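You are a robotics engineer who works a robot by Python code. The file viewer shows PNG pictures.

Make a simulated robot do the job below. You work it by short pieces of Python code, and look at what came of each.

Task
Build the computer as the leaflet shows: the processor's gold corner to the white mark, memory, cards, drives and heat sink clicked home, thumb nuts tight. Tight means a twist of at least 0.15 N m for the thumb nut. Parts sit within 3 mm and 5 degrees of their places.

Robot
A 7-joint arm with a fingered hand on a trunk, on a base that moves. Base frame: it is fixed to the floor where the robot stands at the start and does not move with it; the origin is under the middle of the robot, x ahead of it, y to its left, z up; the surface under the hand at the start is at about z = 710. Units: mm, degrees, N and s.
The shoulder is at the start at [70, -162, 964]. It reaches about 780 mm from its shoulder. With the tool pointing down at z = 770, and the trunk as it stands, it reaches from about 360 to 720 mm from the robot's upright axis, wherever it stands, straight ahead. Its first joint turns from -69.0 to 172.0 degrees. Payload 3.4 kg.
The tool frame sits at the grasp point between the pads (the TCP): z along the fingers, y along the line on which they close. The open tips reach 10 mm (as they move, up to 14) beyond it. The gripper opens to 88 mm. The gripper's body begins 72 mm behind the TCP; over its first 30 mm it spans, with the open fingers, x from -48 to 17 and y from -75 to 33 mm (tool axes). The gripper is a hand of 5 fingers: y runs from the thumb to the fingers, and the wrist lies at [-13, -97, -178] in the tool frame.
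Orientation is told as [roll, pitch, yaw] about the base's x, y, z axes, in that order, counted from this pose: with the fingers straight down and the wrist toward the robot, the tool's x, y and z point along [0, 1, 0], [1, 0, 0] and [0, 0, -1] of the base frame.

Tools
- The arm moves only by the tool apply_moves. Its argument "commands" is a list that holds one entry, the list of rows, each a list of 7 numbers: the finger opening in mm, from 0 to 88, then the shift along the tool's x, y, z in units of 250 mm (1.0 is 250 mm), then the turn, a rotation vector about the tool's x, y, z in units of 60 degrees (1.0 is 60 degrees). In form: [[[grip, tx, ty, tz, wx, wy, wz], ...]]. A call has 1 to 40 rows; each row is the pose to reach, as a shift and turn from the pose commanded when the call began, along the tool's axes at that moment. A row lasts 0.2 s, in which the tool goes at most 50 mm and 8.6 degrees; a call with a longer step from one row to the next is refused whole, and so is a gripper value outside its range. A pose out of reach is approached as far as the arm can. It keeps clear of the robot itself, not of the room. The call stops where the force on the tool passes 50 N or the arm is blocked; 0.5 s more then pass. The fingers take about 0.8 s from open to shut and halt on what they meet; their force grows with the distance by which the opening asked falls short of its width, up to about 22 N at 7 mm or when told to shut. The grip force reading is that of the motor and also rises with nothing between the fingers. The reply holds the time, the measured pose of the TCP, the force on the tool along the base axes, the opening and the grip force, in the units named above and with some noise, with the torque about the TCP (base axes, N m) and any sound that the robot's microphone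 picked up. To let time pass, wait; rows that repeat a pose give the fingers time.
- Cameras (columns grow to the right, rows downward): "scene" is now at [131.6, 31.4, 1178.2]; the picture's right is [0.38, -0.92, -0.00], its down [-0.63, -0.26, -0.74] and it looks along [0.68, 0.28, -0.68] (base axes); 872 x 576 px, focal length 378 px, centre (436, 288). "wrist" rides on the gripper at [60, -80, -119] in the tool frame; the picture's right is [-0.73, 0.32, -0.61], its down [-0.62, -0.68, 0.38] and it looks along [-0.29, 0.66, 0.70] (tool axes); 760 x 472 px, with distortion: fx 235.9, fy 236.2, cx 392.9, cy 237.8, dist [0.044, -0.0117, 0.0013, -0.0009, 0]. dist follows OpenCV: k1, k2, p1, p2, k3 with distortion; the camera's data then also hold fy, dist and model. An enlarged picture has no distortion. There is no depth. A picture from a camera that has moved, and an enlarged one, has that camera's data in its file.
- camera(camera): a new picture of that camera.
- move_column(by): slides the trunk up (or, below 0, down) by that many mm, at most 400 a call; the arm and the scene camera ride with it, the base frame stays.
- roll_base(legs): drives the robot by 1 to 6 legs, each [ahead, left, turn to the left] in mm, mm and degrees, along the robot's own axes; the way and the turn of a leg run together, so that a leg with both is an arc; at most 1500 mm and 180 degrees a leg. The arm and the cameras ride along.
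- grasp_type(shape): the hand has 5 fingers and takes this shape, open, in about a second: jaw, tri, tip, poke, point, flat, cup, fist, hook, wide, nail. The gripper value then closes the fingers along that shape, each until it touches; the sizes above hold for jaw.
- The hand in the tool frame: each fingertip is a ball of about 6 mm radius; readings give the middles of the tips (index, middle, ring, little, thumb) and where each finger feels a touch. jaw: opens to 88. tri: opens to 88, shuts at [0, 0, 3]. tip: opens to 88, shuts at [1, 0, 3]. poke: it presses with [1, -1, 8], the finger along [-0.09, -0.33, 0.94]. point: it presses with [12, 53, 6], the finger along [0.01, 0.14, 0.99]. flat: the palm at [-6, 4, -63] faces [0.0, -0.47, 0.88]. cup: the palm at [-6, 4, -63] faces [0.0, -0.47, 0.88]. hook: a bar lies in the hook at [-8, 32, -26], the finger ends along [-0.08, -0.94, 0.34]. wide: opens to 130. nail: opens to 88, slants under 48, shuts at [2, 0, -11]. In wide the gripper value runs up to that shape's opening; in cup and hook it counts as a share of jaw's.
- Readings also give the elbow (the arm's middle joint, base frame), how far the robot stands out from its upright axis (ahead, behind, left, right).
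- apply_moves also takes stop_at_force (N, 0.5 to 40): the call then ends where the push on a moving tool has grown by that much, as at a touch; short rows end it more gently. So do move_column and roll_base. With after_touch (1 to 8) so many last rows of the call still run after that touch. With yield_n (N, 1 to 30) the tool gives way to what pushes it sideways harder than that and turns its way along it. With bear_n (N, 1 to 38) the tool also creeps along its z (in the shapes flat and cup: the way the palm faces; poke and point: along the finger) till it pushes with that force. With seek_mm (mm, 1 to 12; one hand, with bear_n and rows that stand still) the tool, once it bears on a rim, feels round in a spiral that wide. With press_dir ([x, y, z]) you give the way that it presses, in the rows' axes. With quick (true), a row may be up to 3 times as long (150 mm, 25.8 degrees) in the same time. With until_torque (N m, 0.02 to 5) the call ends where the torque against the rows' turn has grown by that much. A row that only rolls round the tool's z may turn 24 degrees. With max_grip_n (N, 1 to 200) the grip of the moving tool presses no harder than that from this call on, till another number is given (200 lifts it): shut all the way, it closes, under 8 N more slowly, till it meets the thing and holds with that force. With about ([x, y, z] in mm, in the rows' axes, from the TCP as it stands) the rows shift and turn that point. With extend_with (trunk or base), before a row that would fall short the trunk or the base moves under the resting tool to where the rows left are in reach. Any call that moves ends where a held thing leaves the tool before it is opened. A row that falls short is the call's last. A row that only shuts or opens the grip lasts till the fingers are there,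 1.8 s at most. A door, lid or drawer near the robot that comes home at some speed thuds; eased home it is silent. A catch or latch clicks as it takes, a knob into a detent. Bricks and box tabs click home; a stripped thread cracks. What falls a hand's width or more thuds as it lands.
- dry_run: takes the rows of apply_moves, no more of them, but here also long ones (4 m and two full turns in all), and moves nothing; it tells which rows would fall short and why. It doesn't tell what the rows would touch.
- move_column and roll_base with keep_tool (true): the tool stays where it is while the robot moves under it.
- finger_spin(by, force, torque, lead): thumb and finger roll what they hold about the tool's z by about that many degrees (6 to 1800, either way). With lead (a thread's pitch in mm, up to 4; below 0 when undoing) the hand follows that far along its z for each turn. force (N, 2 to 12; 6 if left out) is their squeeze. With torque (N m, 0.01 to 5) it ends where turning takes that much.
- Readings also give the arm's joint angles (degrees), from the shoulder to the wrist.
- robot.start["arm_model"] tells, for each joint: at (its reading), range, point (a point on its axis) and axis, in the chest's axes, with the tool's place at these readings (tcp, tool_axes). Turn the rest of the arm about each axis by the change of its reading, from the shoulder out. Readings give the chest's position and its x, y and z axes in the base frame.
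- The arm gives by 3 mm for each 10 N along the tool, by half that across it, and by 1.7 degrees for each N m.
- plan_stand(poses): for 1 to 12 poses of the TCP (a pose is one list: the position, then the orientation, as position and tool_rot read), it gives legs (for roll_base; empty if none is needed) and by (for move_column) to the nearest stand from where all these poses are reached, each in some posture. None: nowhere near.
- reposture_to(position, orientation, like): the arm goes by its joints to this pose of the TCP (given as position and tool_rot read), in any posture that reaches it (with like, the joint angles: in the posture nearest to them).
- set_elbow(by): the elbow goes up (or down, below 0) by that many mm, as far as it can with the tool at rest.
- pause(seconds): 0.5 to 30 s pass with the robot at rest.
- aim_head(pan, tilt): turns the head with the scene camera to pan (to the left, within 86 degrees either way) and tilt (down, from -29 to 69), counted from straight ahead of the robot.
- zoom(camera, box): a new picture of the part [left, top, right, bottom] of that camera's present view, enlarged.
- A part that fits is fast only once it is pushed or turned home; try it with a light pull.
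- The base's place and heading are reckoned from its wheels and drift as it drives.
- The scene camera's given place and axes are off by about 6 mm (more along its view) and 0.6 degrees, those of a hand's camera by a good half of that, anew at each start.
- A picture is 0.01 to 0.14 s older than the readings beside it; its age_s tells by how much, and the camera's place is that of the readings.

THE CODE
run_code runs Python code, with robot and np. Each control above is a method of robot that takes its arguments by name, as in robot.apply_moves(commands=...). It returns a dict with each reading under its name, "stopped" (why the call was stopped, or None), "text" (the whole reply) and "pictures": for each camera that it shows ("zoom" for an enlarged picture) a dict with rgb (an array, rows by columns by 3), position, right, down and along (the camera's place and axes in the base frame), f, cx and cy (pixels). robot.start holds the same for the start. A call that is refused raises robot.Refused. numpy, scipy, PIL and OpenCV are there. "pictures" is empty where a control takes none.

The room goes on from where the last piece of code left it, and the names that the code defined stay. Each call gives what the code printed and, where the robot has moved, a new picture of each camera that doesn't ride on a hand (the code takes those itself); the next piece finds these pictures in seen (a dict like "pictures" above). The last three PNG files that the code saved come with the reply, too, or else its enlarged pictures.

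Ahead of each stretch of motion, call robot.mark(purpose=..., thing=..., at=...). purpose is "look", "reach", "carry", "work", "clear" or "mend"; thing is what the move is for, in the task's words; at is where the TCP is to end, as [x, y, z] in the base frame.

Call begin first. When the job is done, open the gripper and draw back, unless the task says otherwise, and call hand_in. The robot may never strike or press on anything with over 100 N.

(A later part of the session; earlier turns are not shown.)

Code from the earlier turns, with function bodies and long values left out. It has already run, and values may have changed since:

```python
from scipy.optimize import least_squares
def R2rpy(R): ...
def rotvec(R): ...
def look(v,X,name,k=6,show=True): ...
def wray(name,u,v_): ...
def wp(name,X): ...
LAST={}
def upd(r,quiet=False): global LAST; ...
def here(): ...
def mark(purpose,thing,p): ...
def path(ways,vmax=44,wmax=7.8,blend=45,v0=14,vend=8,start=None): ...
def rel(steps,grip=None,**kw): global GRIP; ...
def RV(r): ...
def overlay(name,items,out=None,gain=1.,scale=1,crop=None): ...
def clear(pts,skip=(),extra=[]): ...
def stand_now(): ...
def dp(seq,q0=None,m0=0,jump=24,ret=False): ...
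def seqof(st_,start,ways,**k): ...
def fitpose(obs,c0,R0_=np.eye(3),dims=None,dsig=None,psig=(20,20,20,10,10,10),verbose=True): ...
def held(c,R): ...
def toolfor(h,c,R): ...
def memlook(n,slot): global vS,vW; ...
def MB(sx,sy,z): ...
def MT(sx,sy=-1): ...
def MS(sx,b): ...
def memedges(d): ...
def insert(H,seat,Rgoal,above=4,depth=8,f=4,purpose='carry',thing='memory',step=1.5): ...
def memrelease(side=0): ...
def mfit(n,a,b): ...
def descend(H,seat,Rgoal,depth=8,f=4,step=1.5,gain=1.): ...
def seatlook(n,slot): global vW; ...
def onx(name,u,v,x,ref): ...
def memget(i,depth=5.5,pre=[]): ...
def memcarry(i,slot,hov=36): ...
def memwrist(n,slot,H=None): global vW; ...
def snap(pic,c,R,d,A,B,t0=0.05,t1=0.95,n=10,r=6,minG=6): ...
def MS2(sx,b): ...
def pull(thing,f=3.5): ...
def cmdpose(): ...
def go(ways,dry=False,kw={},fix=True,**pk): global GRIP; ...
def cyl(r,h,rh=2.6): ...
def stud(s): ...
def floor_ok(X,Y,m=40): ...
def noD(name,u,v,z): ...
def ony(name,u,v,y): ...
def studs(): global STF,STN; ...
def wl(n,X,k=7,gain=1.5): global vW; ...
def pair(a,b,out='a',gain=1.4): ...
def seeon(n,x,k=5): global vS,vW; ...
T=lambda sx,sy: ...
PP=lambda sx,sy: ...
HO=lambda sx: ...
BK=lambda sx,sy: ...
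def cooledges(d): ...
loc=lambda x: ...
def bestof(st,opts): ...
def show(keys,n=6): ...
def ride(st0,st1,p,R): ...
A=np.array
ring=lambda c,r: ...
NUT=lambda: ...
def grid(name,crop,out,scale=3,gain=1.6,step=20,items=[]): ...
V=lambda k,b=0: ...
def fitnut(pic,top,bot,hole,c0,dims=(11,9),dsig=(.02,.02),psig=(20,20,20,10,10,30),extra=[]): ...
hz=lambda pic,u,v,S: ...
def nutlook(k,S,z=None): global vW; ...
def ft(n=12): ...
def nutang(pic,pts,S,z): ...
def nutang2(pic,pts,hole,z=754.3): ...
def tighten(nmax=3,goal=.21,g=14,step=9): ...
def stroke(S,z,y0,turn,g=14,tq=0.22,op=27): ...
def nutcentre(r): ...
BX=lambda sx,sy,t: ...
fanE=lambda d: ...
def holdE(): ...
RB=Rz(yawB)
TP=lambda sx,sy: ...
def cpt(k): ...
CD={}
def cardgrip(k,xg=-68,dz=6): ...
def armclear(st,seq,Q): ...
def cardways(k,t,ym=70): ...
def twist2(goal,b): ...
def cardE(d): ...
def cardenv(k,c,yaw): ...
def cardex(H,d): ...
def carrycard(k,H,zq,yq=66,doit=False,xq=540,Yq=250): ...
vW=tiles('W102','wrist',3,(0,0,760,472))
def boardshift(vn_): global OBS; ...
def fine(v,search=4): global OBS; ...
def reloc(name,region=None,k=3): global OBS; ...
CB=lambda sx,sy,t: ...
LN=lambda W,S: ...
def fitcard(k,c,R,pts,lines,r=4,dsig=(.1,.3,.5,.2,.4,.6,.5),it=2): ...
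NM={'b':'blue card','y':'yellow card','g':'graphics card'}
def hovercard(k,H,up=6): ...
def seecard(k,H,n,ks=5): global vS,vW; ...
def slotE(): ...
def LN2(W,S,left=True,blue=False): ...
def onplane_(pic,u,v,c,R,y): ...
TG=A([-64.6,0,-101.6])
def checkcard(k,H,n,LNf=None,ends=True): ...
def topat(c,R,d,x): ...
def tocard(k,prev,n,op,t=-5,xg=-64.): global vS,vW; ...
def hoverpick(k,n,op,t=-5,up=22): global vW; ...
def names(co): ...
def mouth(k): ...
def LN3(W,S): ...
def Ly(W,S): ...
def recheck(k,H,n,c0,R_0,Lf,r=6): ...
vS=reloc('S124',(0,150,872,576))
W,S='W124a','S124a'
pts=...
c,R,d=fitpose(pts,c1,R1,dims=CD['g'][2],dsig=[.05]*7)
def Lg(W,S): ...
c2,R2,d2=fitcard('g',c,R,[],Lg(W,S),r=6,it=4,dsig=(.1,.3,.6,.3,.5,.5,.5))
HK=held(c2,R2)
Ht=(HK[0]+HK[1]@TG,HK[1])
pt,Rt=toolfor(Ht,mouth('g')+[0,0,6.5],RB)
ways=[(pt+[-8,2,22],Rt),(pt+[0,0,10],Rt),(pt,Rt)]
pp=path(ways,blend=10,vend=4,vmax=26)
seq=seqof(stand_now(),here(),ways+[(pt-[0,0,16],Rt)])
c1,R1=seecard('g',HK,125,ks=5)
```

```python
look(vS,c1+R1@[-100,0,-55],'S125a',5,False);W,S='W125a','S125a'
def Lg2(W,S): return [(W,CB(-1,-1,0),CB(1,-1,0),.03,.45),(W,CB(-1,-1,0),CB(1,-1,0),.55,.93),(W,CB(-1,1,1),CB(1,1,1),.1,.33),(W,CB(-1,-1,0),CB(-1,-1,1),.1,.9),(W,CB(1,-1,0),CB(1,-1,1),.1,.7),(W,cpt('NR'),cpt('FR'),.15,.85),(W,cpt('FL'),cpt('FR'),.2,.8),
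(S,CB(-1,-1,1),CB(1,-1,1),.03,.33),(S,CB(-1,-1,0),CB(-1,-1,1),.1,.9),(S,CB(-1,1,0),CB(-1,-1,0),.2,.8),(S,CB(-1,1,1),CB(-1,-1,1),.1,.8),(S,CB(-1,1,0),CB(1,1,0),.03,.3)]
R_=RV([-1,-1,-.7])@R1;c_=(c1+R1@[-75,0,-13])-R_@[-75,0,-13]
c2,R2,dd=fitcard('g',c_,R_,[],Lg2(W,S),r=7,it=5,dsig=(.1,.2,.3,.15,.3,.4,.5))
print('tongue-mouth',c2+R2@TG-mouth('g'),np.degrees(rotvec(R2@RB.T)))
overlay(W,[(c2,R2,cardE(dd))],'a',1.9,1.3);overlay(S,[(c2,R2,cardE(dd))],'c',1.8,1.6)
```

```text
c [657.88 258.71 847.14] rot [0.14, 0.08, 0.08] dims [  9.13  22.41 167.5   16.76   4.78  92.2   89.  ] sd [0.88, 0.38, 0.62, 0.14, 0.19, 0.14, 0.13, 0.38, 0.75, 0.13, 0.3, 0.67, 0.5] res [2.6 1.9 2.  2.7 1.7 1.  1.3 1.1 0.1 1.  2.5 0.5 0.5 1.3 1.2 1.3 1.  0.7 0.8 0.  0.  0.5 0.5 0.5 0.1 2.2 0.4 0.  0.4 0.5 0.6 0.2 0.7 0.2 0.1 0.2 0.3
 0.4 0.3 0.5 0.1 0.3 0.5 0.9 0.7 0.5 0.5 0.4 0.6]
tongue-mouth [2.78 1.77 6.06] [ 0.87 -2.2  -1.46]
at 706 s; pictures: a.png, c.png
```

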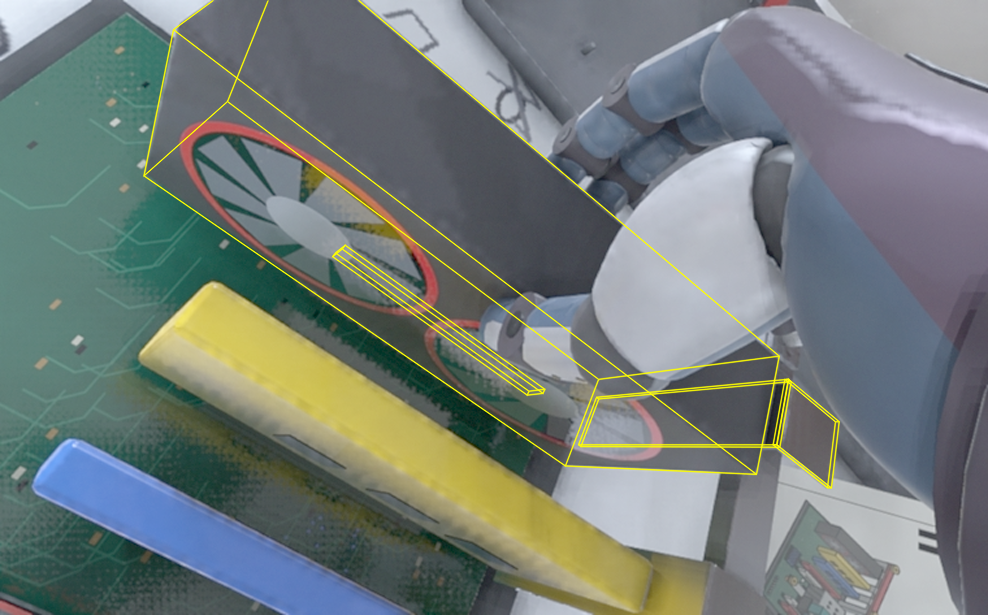

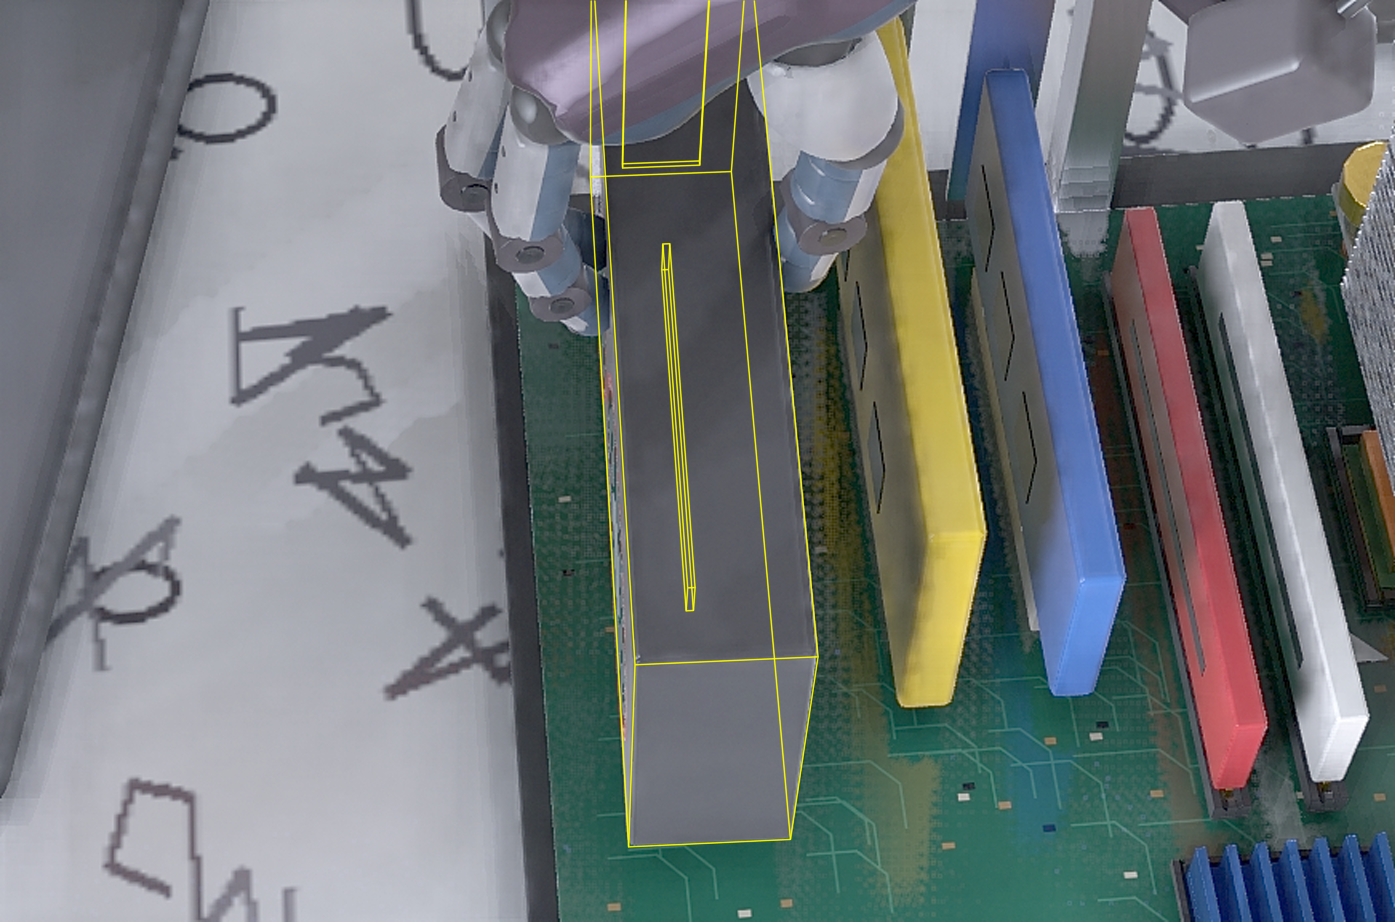

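```python
E=[(c2,R2,cardE(dd))]
look(vW,c2+R2@[8,-6,-12],'W125b',5,False);look(vW,c2+R2@[-5,-16,-80],'W125c',6,False);look(vW,c2+R2@[-165,-16,-60],'W125d',6,False)
grid('W125b',(0,0,760,472),'a',1.5,2.2);grid('W125c',(0,0,760,472),'b',1.5,2.2);grid('W125d',(0,0,760,472),'c',1.5,2.2)
for n,L in (('W125b',[cpt('NR'),cpt('FR'),cpt('FL'),cpt('NL'),CB(1,-1,1)]),('W125c',[CB(1,-1,0)]),('W125d',[CB(-1,-1,0),CB(-1,-1,1)])): print(n,[wp(n,c2+R2@A(m(dd))) for m in L])
```

```text
W125b [array([409.87, 231.82]), array([514.24, 314.31]), array([529.06, 187.57]), array([432.1 , 106.46]), array([371.01, 288.35])]
W125c [array([356.2 , 258.13])]
W125d [array([330.35, 318.61]), array([398.36, -18.11])]
at 706 s; pictures: a.png, b.png, c.png
```

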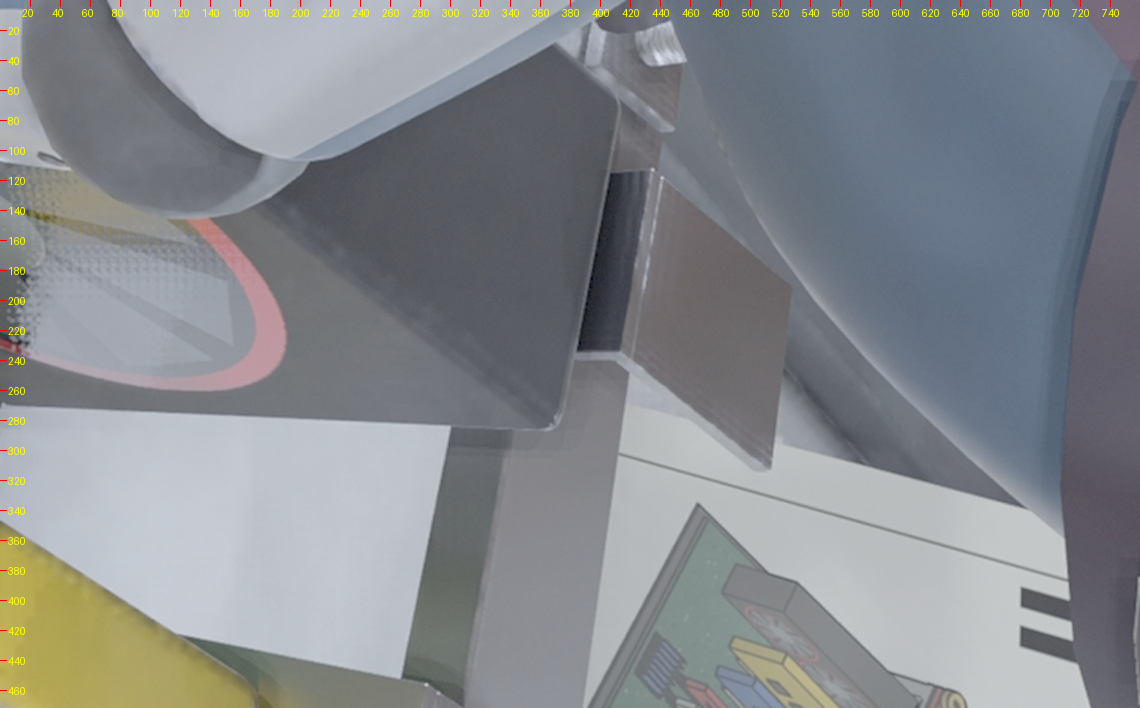

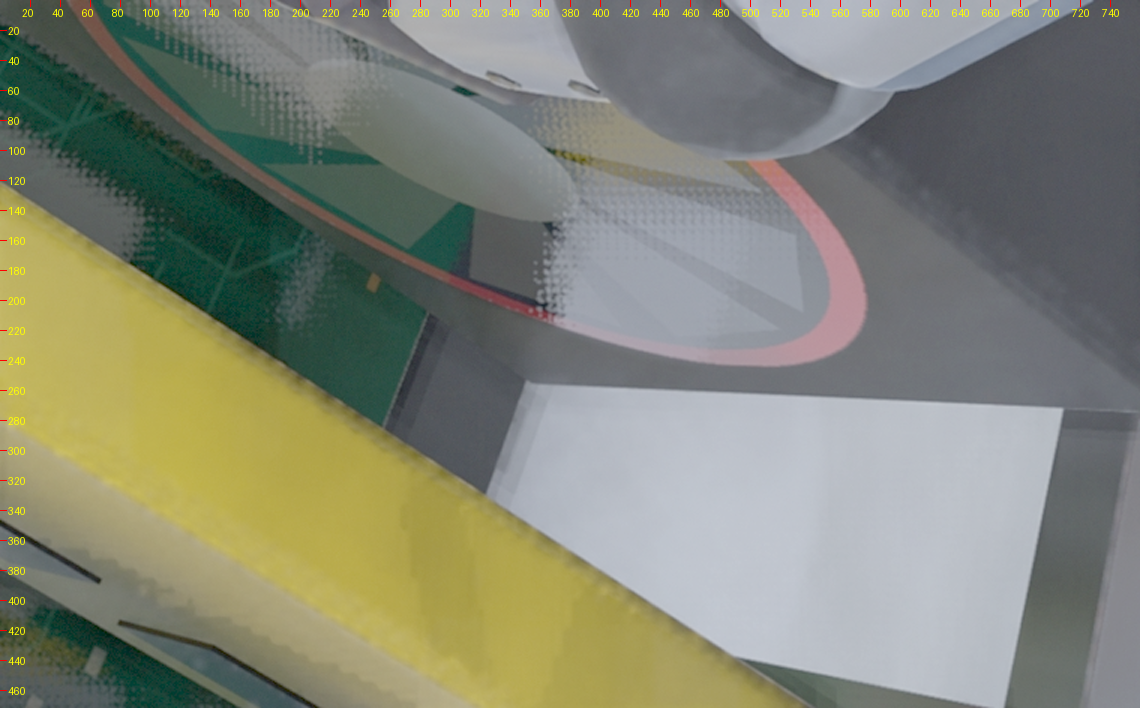

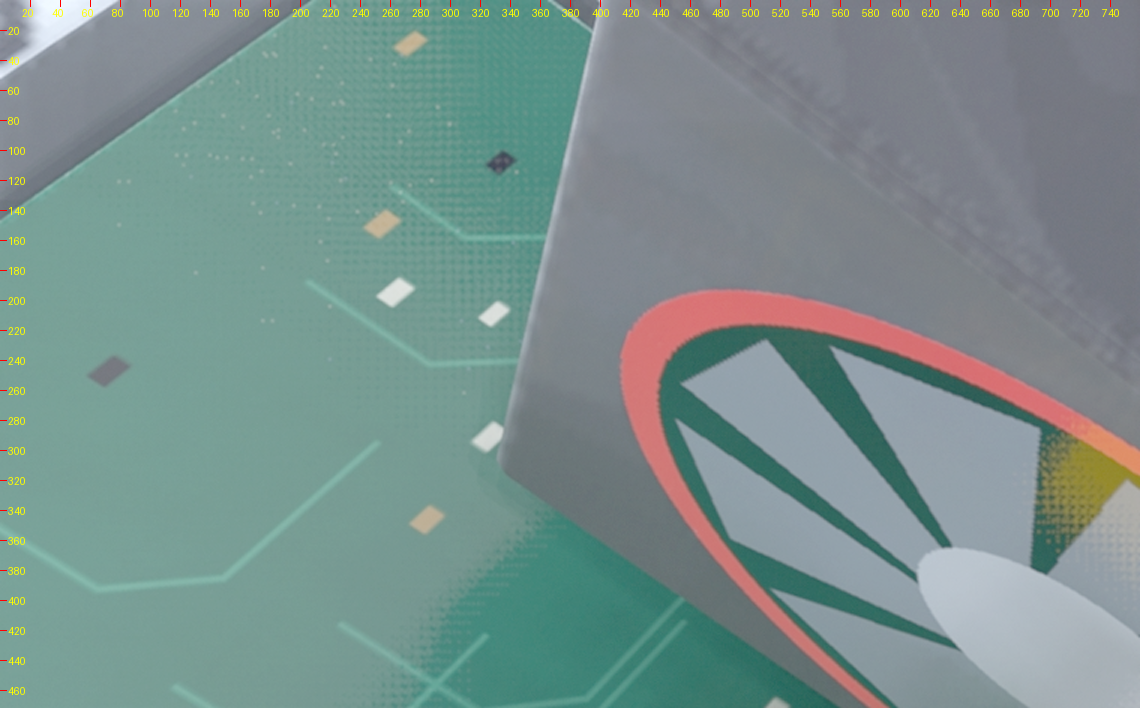

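```python
def gline(e,g):
    # e: (axis, s1, s2) ; g: L,hw,top,bot,rho,tw,tl
    L,hw,top,bot,rho=g[:5];X={-1:-L+rho,1:-rho};Y={-1:-hw+rho,1:hw-rho};Z={1:-top-rho,0:-bot+rho}
    a,b=e;f=lambda q:A([X[q[0]],Y[q[1]],Z[q[2]]]);return f(a),f(b)
def gsnap(pic,c,R,g,e,t0,t1,r,n=6):
    a,b=gline(e,g);C=wray(pic,300,200)[0];m=c+R@(a+b)/2;nn=np.cross(R@(b-a),m-C);nn/=np.linalg.norm(nn)
    ctr=c+R@[-g[0]/2,0,-(g[2]+g[3])/2];sg=np.sign(nn@(m-ctr));off=R.T@nn*sg*g[4]
    return [(pic,o[1],o[2],e,sg) for o in snap(pic,c,R,None,a+off,b+off,t0,t1,n=n,r=r)]
TABP={'NR':lambda g:A([0,-g[5],0]),'NL':lambda g:A([0,g[5],0]),'FR':lambda g:A([g[6],-g[5],0]),'FL':lambda g:A([g[6],g[5],0])}
def gfit(sets,g0,gs,it=3,r0=6,verbose=True):
    poses=[(s[0],s[1]) for s in sets];g=A(g0,float)
    for k in range(it):
        O=[]
        for i,(s,(c,R)) in enumerate(zip(sets,poses)):
            for pic,e,t0,t1 in s[2]: O+=[(i,'l',wray(*o[:3]),o[3],o[4]) for o in gsnap(pic,c,R,g,e,t0,t1,r0 if k==0 else 3)]
            for pic,u,v,nm in s[3]: O.append((i,'p',wray(pic,u,v),nm,0))
        def res(x):
            gg=x[-7:];out=[];PP=[(c+x[6*i:6*i+3],RV(x[6*i+3:6*i+6])@R) for i,(c,R) in enumerate(poses)]
            for i,ty,(C,d),e,sg in O:
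                c,R=PP[i]
                if ty=='p':
                    y=c+R@TABP[e](gg)-C;out+=list((y-d*(y@d))/(0.06+3e-4*(y@d)))
                else:
                    a,b=gline(e,gg);y=c+R@a-C;n=np.cross(R@(b-a),d);n/=np.linalg.norm(n);out.append((y@n+sg*gg[4])/(0.1+4e-4*(y@d)))
            return np.r_[out,x[:-7]/10,(gg-g0)/gs]
        s_=least_squares(res,np.r_[np.zeros(6*len(sets)),g],loss='soft_l1');x=s_.x;g=x[-7:]
        poses=[(c+x[6*i:6*i+3],RV(x[6*i+3:6*i+6])@R) for i,(c,R) in enumerate(poses)]
    sd=np.sqrt(np.diag(np.linalg.inv(s_.jac.T@s_.jac)))
    if verbose: print('g',g,'sd',sd[-7:],'pose sd',sd[-13:-7],'rms',np.sqrt(np.mean(s_.fun**2)),len(O))
    return poses,g
eL=lambda y,z:((-1,y,z),(1,y,z));eV=lambda x,y:((x,y,0),(x,y,1));eW=lambda x,z:((x,-1,z),(x,1,z))
def GW(W): return [(W,eL(-1,0),.03,.45),(W,eL(1,1),.1,.33),(W,eV(-1,-1),.1,.9),(W,eV(1,-1),.1,.7)]
def GS(S): return [(S,eL(-1,1),.03,.33),(S,eV(-1,-1),.1,.9),(S,eW(-1,0),.2,.8),(S,eL(1,0),.03,.3)]
tab125=[('W125b',414,234,'NR'),('W125b',514.5,312,'FR'),('W125b',527.5,191,'FL'),('W125b',436,113,'NL')]
# the tab is rigid with the camera only as far as the card is; use it for the last position only
c124=A([611.74,267.96,876.93]);R124=None
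sets=[(CD['g'][0],CD['g'][1],[('S123a',eL(1,1),.05,.7),('S123a',eV(-1,1),.1,.9),('S123a',eW(-1,0),.1,.9),('S123a',eL(-1,0),.02,.2),('S123a',eV(1,-1),.15,.6)],[]),
      (c2,R2,GW('W125a')+GS('S125a')+[('W125b',eW(1,1),.15,.3),('W125b',eW(1,1),.75,.92),('W125b',eV(1,-1),.6,.93),('W125d',eV(-1,-1),.1,.8),('W125d',eL(-1,0),.02,.2)],tab125)]
g0=A([168.5,16.7,5,91.5,1.5,9,22]);poses,gG=gfit(sets,g0,A([1,.6,.5,.8,.7,.1,.3]))
c2,R2=poses[1];print(c2,'tongue-mouth',c2+R2@TG-mouth('g'),np.degrees(rotvec(R2@RB.T)));print(poses[0][0]-CD['g'][0])
```

```text
g [169.13  16.98   4.26  91.78   1.86   8.84  21.77] sd [0.41 0.12 0.33 0.41 0.55 0.08 0.21] pose sd [0.46 0.25 0.38 0.11 0.14 0.1 ] rms 0.7965868857819635 100
[659.25 258.88 846.74] tongue-mouth [3.38 1.9  6.11] [ 0.89 -1.78 -1.39]
[ 2.73 -0.   -3.52]
at 706 s; pictures: none, as the robot has not moved
```

```python
HK=held(c2,R2);Ht=(HK[0]+HK[1]@TG,HK[1]);p,R=here();pt,Rt=toolfor(Ht,mouth('g')+[0,0,3.2],RV([0,.2,0])@RB);e=pt-p;w=np.degrees(rotvec(Rt@R.T));print(e,w)
r=rel([[*(e*[f,f,f*f]),*(w*f)] for f in (.35,.7,1,1)],stop_at_force=3)
def gcheck(n,H,c0=None,R_0=None,r0=7):
    c1,R1=seecard('g',H,n,ks=5)
    if c0 is not None: c1,R1=c0,R_0
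    look(vS,c1+R1@[-100,0,-55],'S%da'%n,5,False);look(vW,c1+R1@[8,-6,-12],'W%db'%n,5,False);look(vW,c1+R1@[-165,-16,-60],'W%dd'%n,6,False)
    W,S,Wb,Wd=['%s%d%s'%(a,n,b) for a,b in ('Wa','Sa','Wb','Wd')]
    gs=A([.05]*7);ps,_=gfit([(c1,R1,GW(W)+GS(S),[])],gG,gs,r0=r0,verbose=False)
    ps,_=gfit([(*ps[0],GW(W)+GS(S)+[(Wb,eW(1,1),.15,.3),(Wb,eW(1,1),.75,.92),(Wb,eV(1,-1),.6,.93),(Wd,eV(-1,-1),.1,.8),(Wd,eL(-1,0),.02,.2)],[])],gG,gs,r0=5)
    c,R=ps[0];print(c,'tongue-mouth',c+R@TG-mouth('g'),np.degrees(rotvec(R@RB.T)),'tool',here()[0],'cmd',cmdpose())
    d=A([gG[5],gG[6],gG[0],gG[1],gG[2],gG[3],89]);overlay(W,[(c,R,cardE(d))],'a',1.9,1.3);overlay(Wb,[(c,R,cardE(d))],'b',2,1.1);overlay(S,[(c,R,cardE(d))],'c',1.8,1.3);return c,R
c3,R3=gcheck(126,HK)
```

```text
[-0.36 -0.78 -2.58] [-0.89  1.98  1.39]
t707.2 p [585.47 261.39 829.9 ] rpy [ 1.    3.   91.59] F [-0.04 -0.41 -5.4 ] M [-0.0, -0.04, 0.0] w 22.8 gf 21.5 q [67, 65, -84, 106, 98, -50, -38] | touch: [[7.1, 15.9, 4.1], [-7.8, 15.6, 3.5], -, -, [-0.6, -18.6, 3.1]] ; joints allow a turn about the tool's z of: [80.0, -100.0]
S126 board 27 table 22 med 0.23 d [-0.01, 0.03, -0.1, -0.05, 0.04, 0.01]
W126 board 14 table 9 med 0.32 d [-0.25, -0.0, -0.63, -0.08, -0.14, 0.03]
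g [169.13  16.99   4.26  91.78   1.86   8.84  21.77] sd [0.05 0.04 0.05 0.05 0.05 0.05 0.05] pose sd [0.16 0.11 0.19 0.08 0.12 0.05] rms 0.8469178983746843 74
[659.54 261.74 841.41] tongue-mouth [-0.01  0.28  3.01] [-0.27  0.26  0.78] tool [585.14 260.92 829.9 ] cmd [584.46 261.88 829.77]
at 707 s; pictures: scene, a.png, b.png, c.png
```

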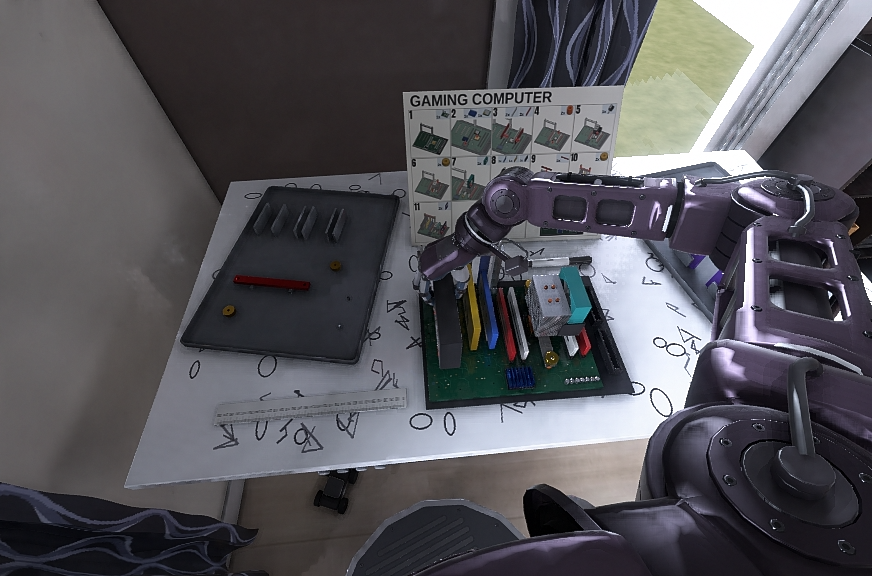

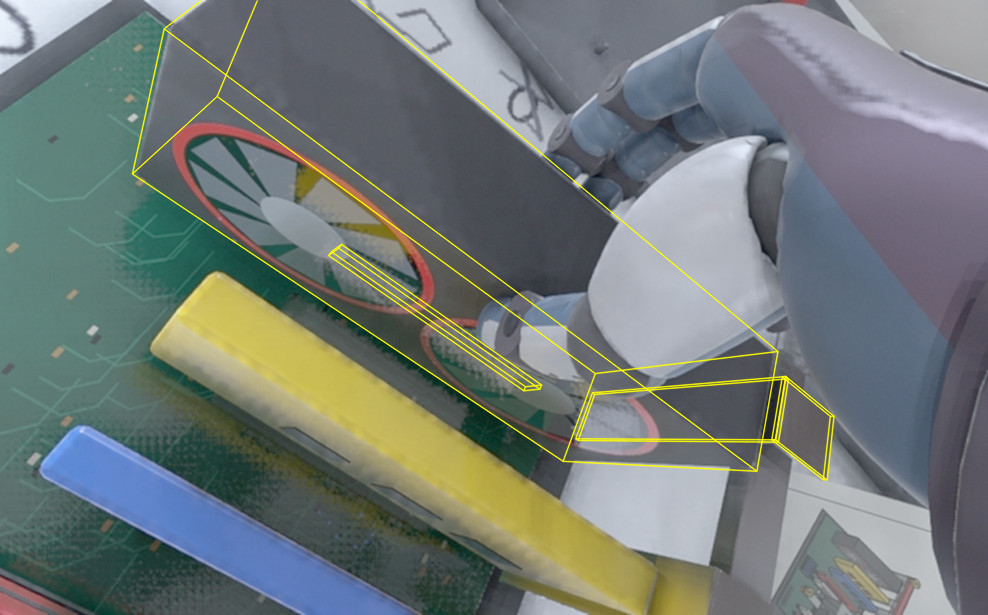

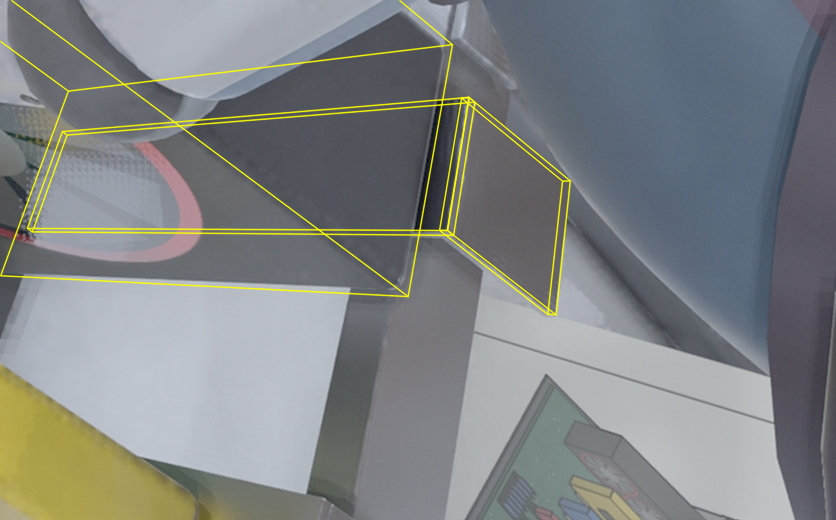

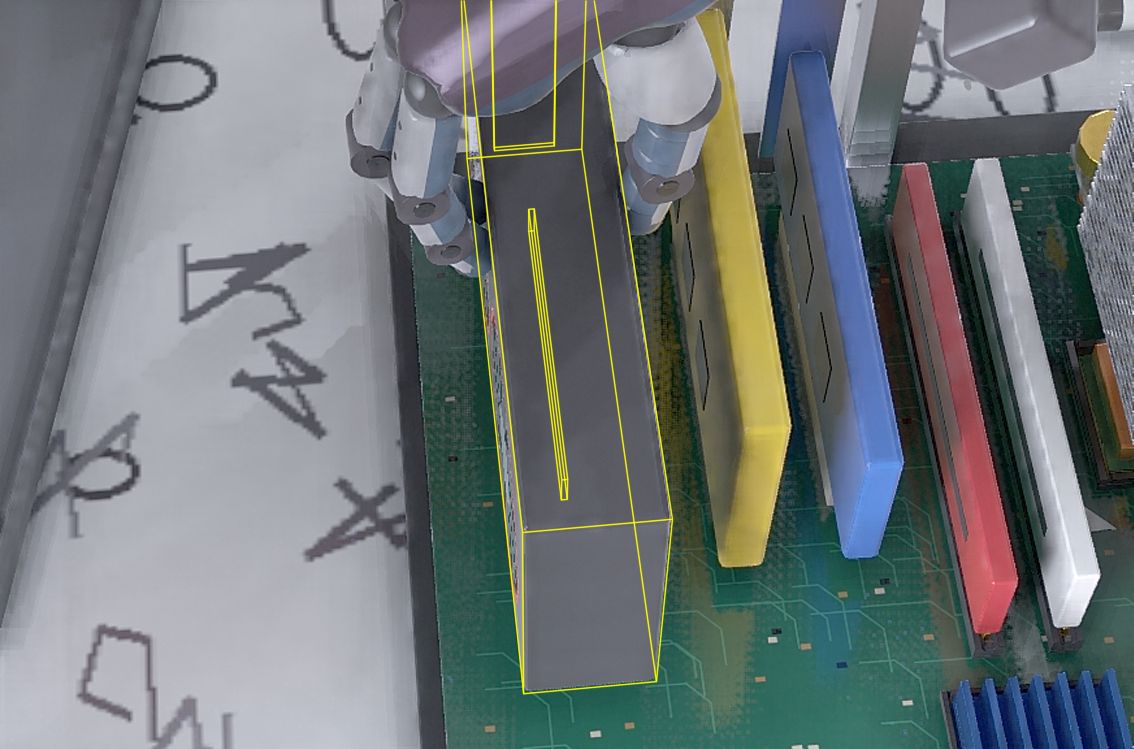

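```python
HK=held(c3,R3);Ht=(HK[0]+HK[1]@TG,HK[1]);p,R=here();pt,Rt=toolfor(Ht,mouth('g')+[0,0,0],RV([0,.5,0])@RB);e=pt-p;w=np.degrees(rotvec(Rt@R.T));w[2]*=.8;print(e,w)
mark('work',NM['g'],pt-[0,0,8])
r=rel([[e[0],e[1],-1.3*i,*w] for i in range(0,16)],stop_at_force=15)
p,R=here();print(p+R@Ht[0]-mouth('g'))
c4,R4=gcheck(127,HK)
```

```text
[ 0.4  -0.58 -2.97] [ 0.27  0.24 -0.62]
t710.0 p [584.41 262.45 825.8 ] rpy [ 1.4   2.9  91.16] F [-0.31  0.32 -1.8 ] M [-0.01, -0.04, 0.05] w 22.8 gf 21.7 q [66, 64, -84, 106, 98, -50, -38] | touch: [[7.7, 15.6, 3.7], [-5.9, 16.1, 4.0], -, -, [-0.1, -18.4, 1.4]] ; joints allow a turn about the tool's z of: [80.0, -100.0] ; stopped in row 11: the force on the tool changed by as much as was asked; the commanded pose now lies on the row's line, as far along as the tool got
[-1.37  1.89 -1.16]
S127 board 27 table 23 med 0.21 d [-0.03, 0.01, -0.06, -0.04, -0.0, 0.0]
W127 board 13 table 9 med 0.3 d [0.39, -0.37, -0.44, 0.02, 0.03, 0.02]
g [169.14  16.98   4.26  91.79   1.86   8.84  21.77] sd [0.05 0.05 0.05 0.05 0.05 0.05 0.05] pose sd [0.24 0.13 0.26 0.12 0.17 0.09] rms 0.8282473025046124 44
[657.92 260.83 842.11] tongue-mouth [-1.22 -0.67  3.45] [-0.48  0.03  0.49] tool [584.37 262.53 825.8 ] cmd [585.04 260.91 824.9 ]
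at 710 s; pictures: scene, a.png, b.png, c.png
```

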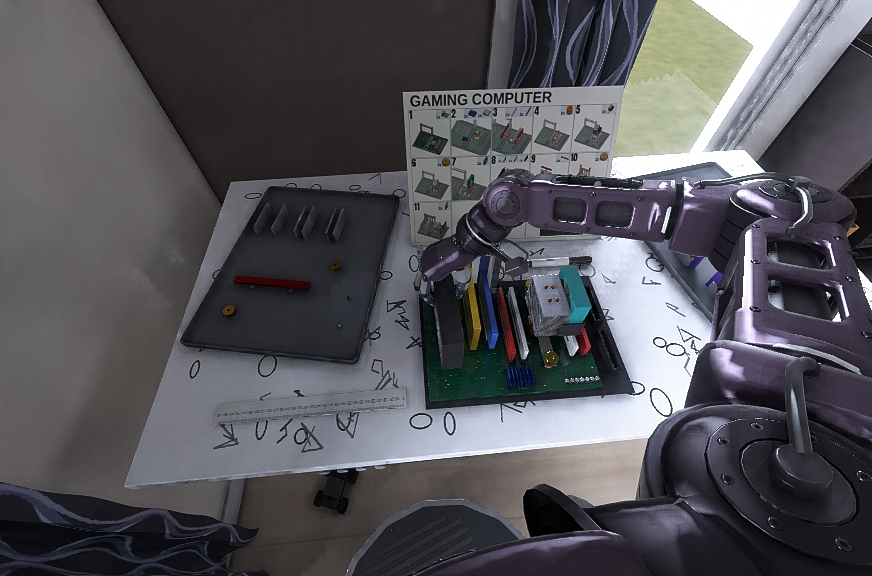

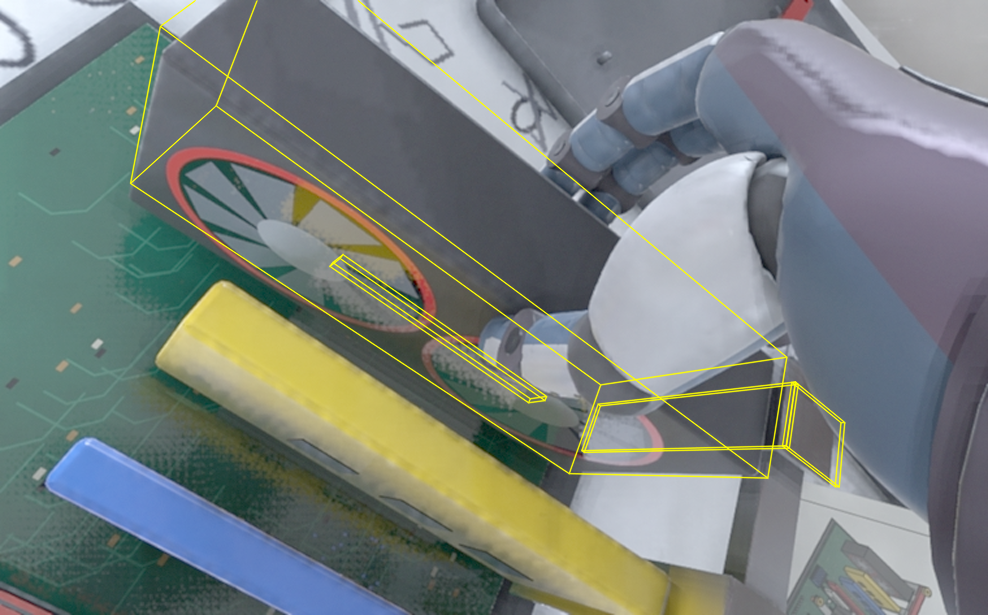

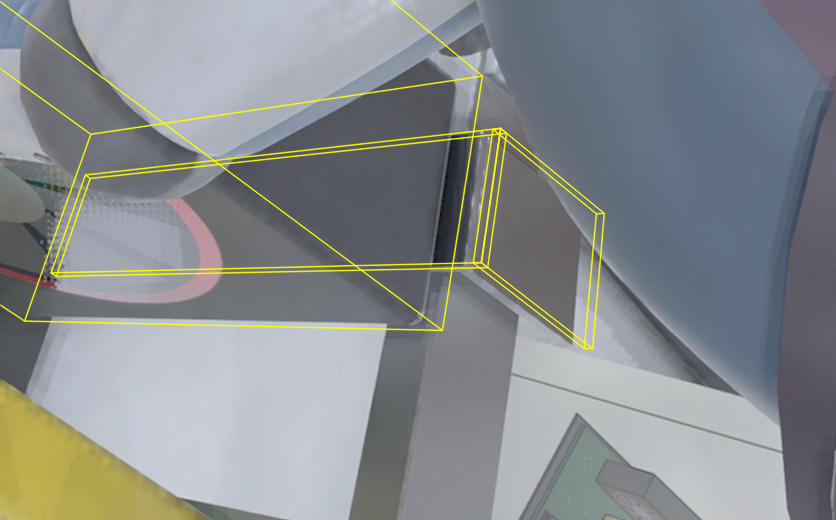

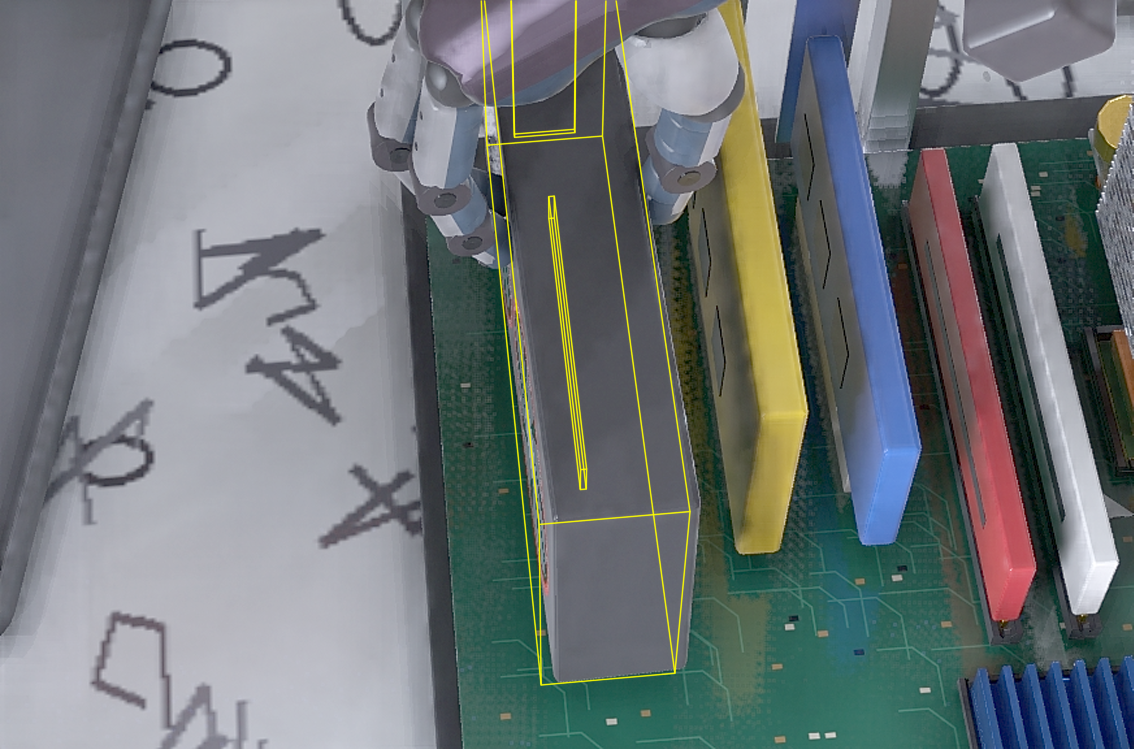

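```python
def GL(n):
    W,S,Wb,Wd=['%s%d%s'%(a,n,b) for a,b in ('Wa','Sa','Wb','Wd')]
    return GW(W)+GS(S),[(Wb,eW(1,1),.15,.3),(Wb,eW(1,1),.75,.92),(Wb,eV(1,-1),.6,.93),(Wd,eV(-1,-1),.1,.8),(Wd,eL(-1,0),.02,.2)]
def gmulti(n,c1,R1,N=14):
    rng=np.random.default_rng(1);L1,L2=GL(n);gs=A([.05]*7);out=[]
    for i in range(N):
        Rr=RV(rng.normal(0,1.3,3)*(i>0))@R1;cc=c1+R1@[-75,0,-40]+rng.normal(0,1,3)*(i>0)-Rr@[-75,0,-40]
        try:
            ps,_=gfit([(cc,Rr,L1,[])],gG,gs,r0=12,it=3,verbose=False);ps,_=gfit([(*ps[0],L1+L2,[])],gG,gs,r0=6,it=2,verbose=False)
        except Exception as e: continue
        c,R=ps[0];sc=sum(len(gsnap(p_,c,R,gG,e,a,b,2.5)) for p_,e,a,b in L1+L2);out.append((sc,c,R))
    out.sort(key=lambda o:-o[0])
    for sc,c,R in out[:4]: print(sc,c,'tongue-mouth',c+R@TG-mouth('g'),np.degrees(rotvec(R@RB.T)))
    _,c,R=out[0];d=A([gG[5],gG[6],gG[0],gG[1],gG[2],gG[3],89])
    overlay('W%da'%n,[(c,R,cardE(d))],'a',1.9,1.3);overlay('W%db'%n,[(c,R,cardE(d))],'b',2,1.1);overlay('S%da'%n,[(c,R,cardE(d))],'c',1.8,1.3);return c,R
p,R=here();c4,R4=gmulti(127,p+R@HK[0],R@HK[1])
```

```text
69 [659.81 261.83 837.82] tongue-mouth [-0.17 -1.45 -0.28] [-0.53  0.52  1.98]
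69 [659.79 261.83 837.84] tongue-mouth [-0.18 -1.53 -0.26] [-0.59  0.52  1.96]
69 [659.8  261.83 837.84] tongue-mouth [-0.19 -1.5  -0.25] [-0.56  0.53  1.97]
69 [659.81 261.84 837.81] tongue-mouth [-0.17 -1.45 -0.28] [-0.53  0.53  1.98]
at 710 s; pictures: a.png, b.png, c.png
```

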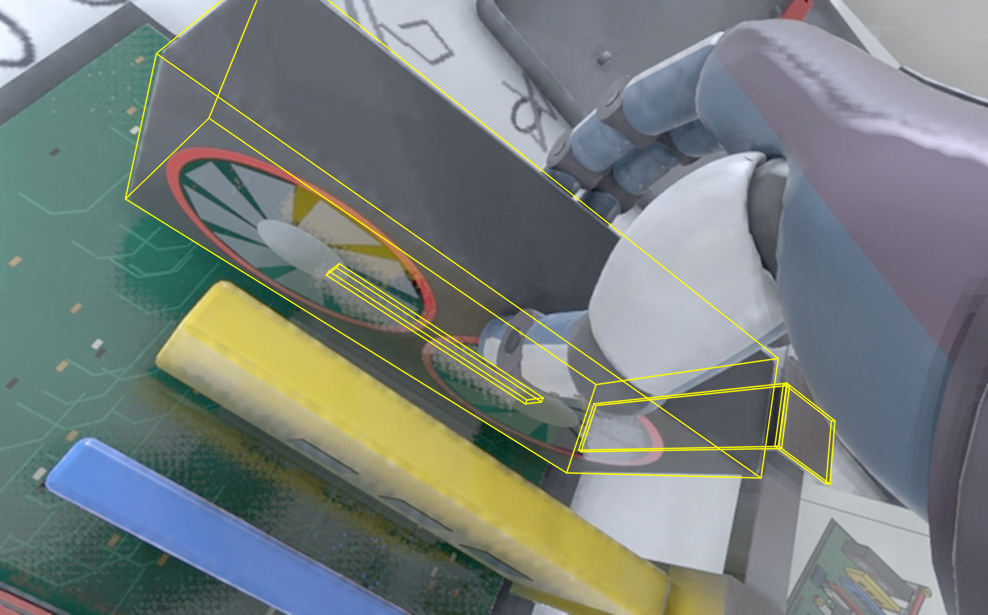

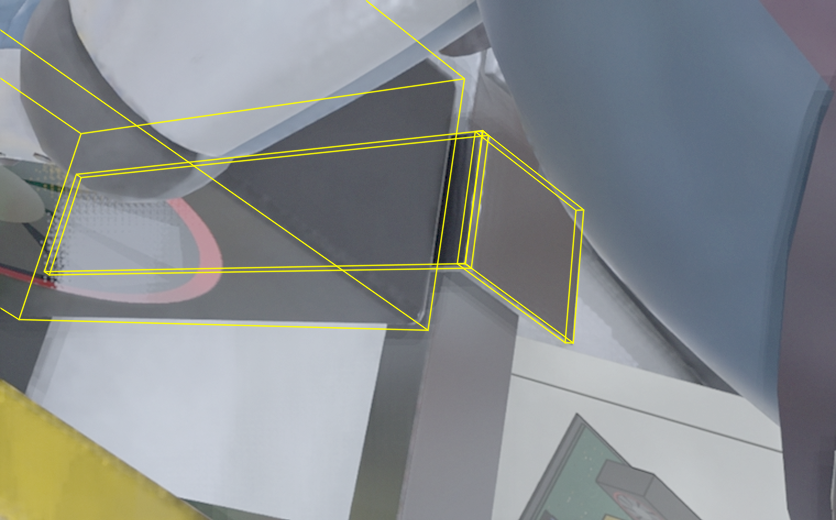

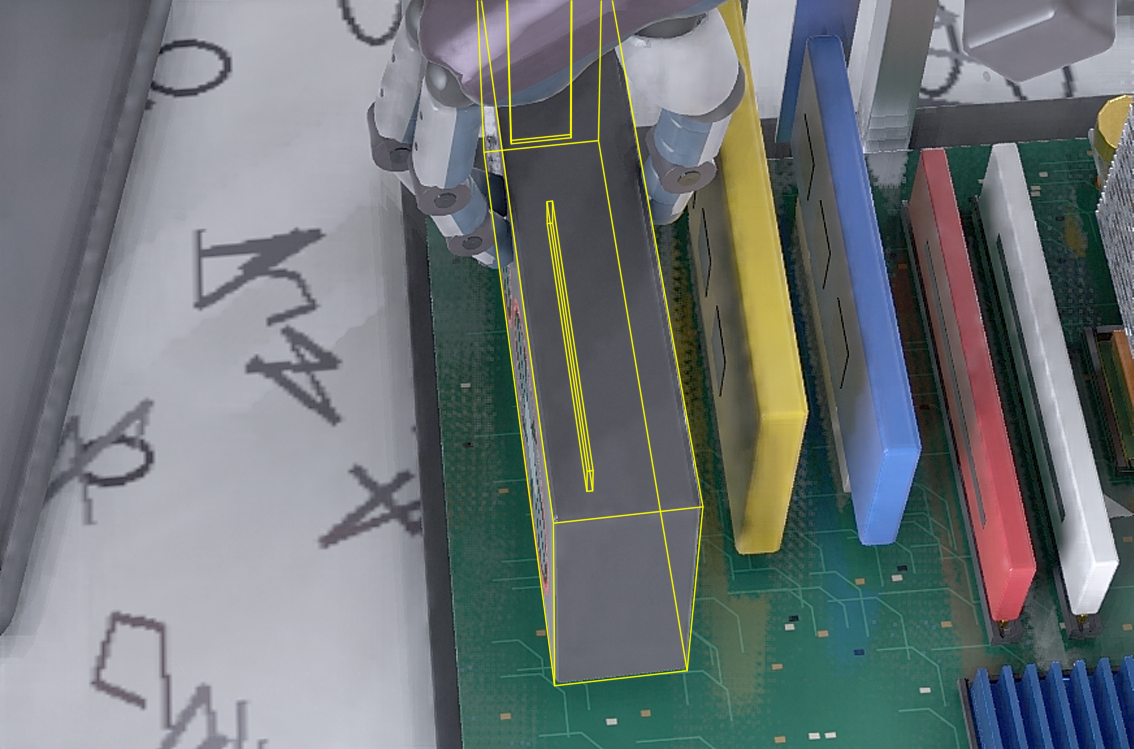

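```python
HK=held(c4,R4);Ht=(HK[0]+HK[1]@TG,HK[1]);p,R=here();pt,Rt=toolfor(Ht,mouth('g')+[0.5,0,2],RV([0,.3,0])@RB);e=pt-p;w=np.degrees(rotvec(Rt@R.T));print(e,w)
mark('mend',NM['g'],pt)
r=rel([[0,0,2.5],[*(e*[.5,.5,0]+[0,0,3.5]),*(w*.5)],[*(e+[0,0,1.2]),*w],[*(e+[0,0,1.2]),*w]])
def gsee(n,H):
    c1,R1=seecard('g',H,n,ks=5)
    look(vS,c1+R1@[-100,0,-55],'S%da'%n,5,False);look(vW,c1+R1@[8,-6,-12],'W%db'%n,5,False);look(vW,c1+R1@[-165,-16,-60],'W%dd'%n,6,False)
    print('tool',here()[0],'cmd',cmdpose(),'pred',c1+R1@TG-mouth('g'));return gmulti(n,c1,R1,8)
c5,R5=gsee(128,HK)
```

```text
[0.44 0.98 2.27] [ 0.52 -0.22 -1.98]
t710.9 p [586.12 261.48 827.7 ] rpy [ 1.6   2.4  89.16] F [-0.34  0.23 -4.6 ] M [0.01, -0.05, 0.01] w 22.9 gf 21.6 q [66, 65, -84, 106, 97, -49, -36] | touch: [[7.0, 15.6, 4.1], [-7.1, 16.1, 4.7], -, -, [-0.2, -17.6, 2.1]] ; joints allow a turn about the tool's z of: [80.0, -100.0]
S128 board 27 table 22 med 0.17 d [-0.02, 0.02, -0.06, -0.03, 0.0, 0.01]
W128 board 14 table 9 med 0.3 d [0.16, -0.42, -0.43, 0.04, -0.01, 0.04]
tool [586.01 261.52 827.7 ] cmd [585.15 262.   828.32] pred [ 1.03 -2.02  1.56]
72 [660.5  260.34 838.61] tongue-mouth [-0.01 -0.31  0.82] [-0.29  0.79  0.03]
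72 [660.5  260.33 838.61] tongue-mouth [-0.01 -0.31  0.83] [-0.28  0.8   0.04]
72 [660.5  260.34 838.63] tongue-mouth [-0.01 -0.32  0.84] [-0.29  0.79  0.04]
72 [660.5  260.34 838.63] tongue-mouth [-0.01 -0.31  0.84] [-0.29  0.8   0.04]
at 711 s; pictures: scene, a.png, b.png, c.png
```

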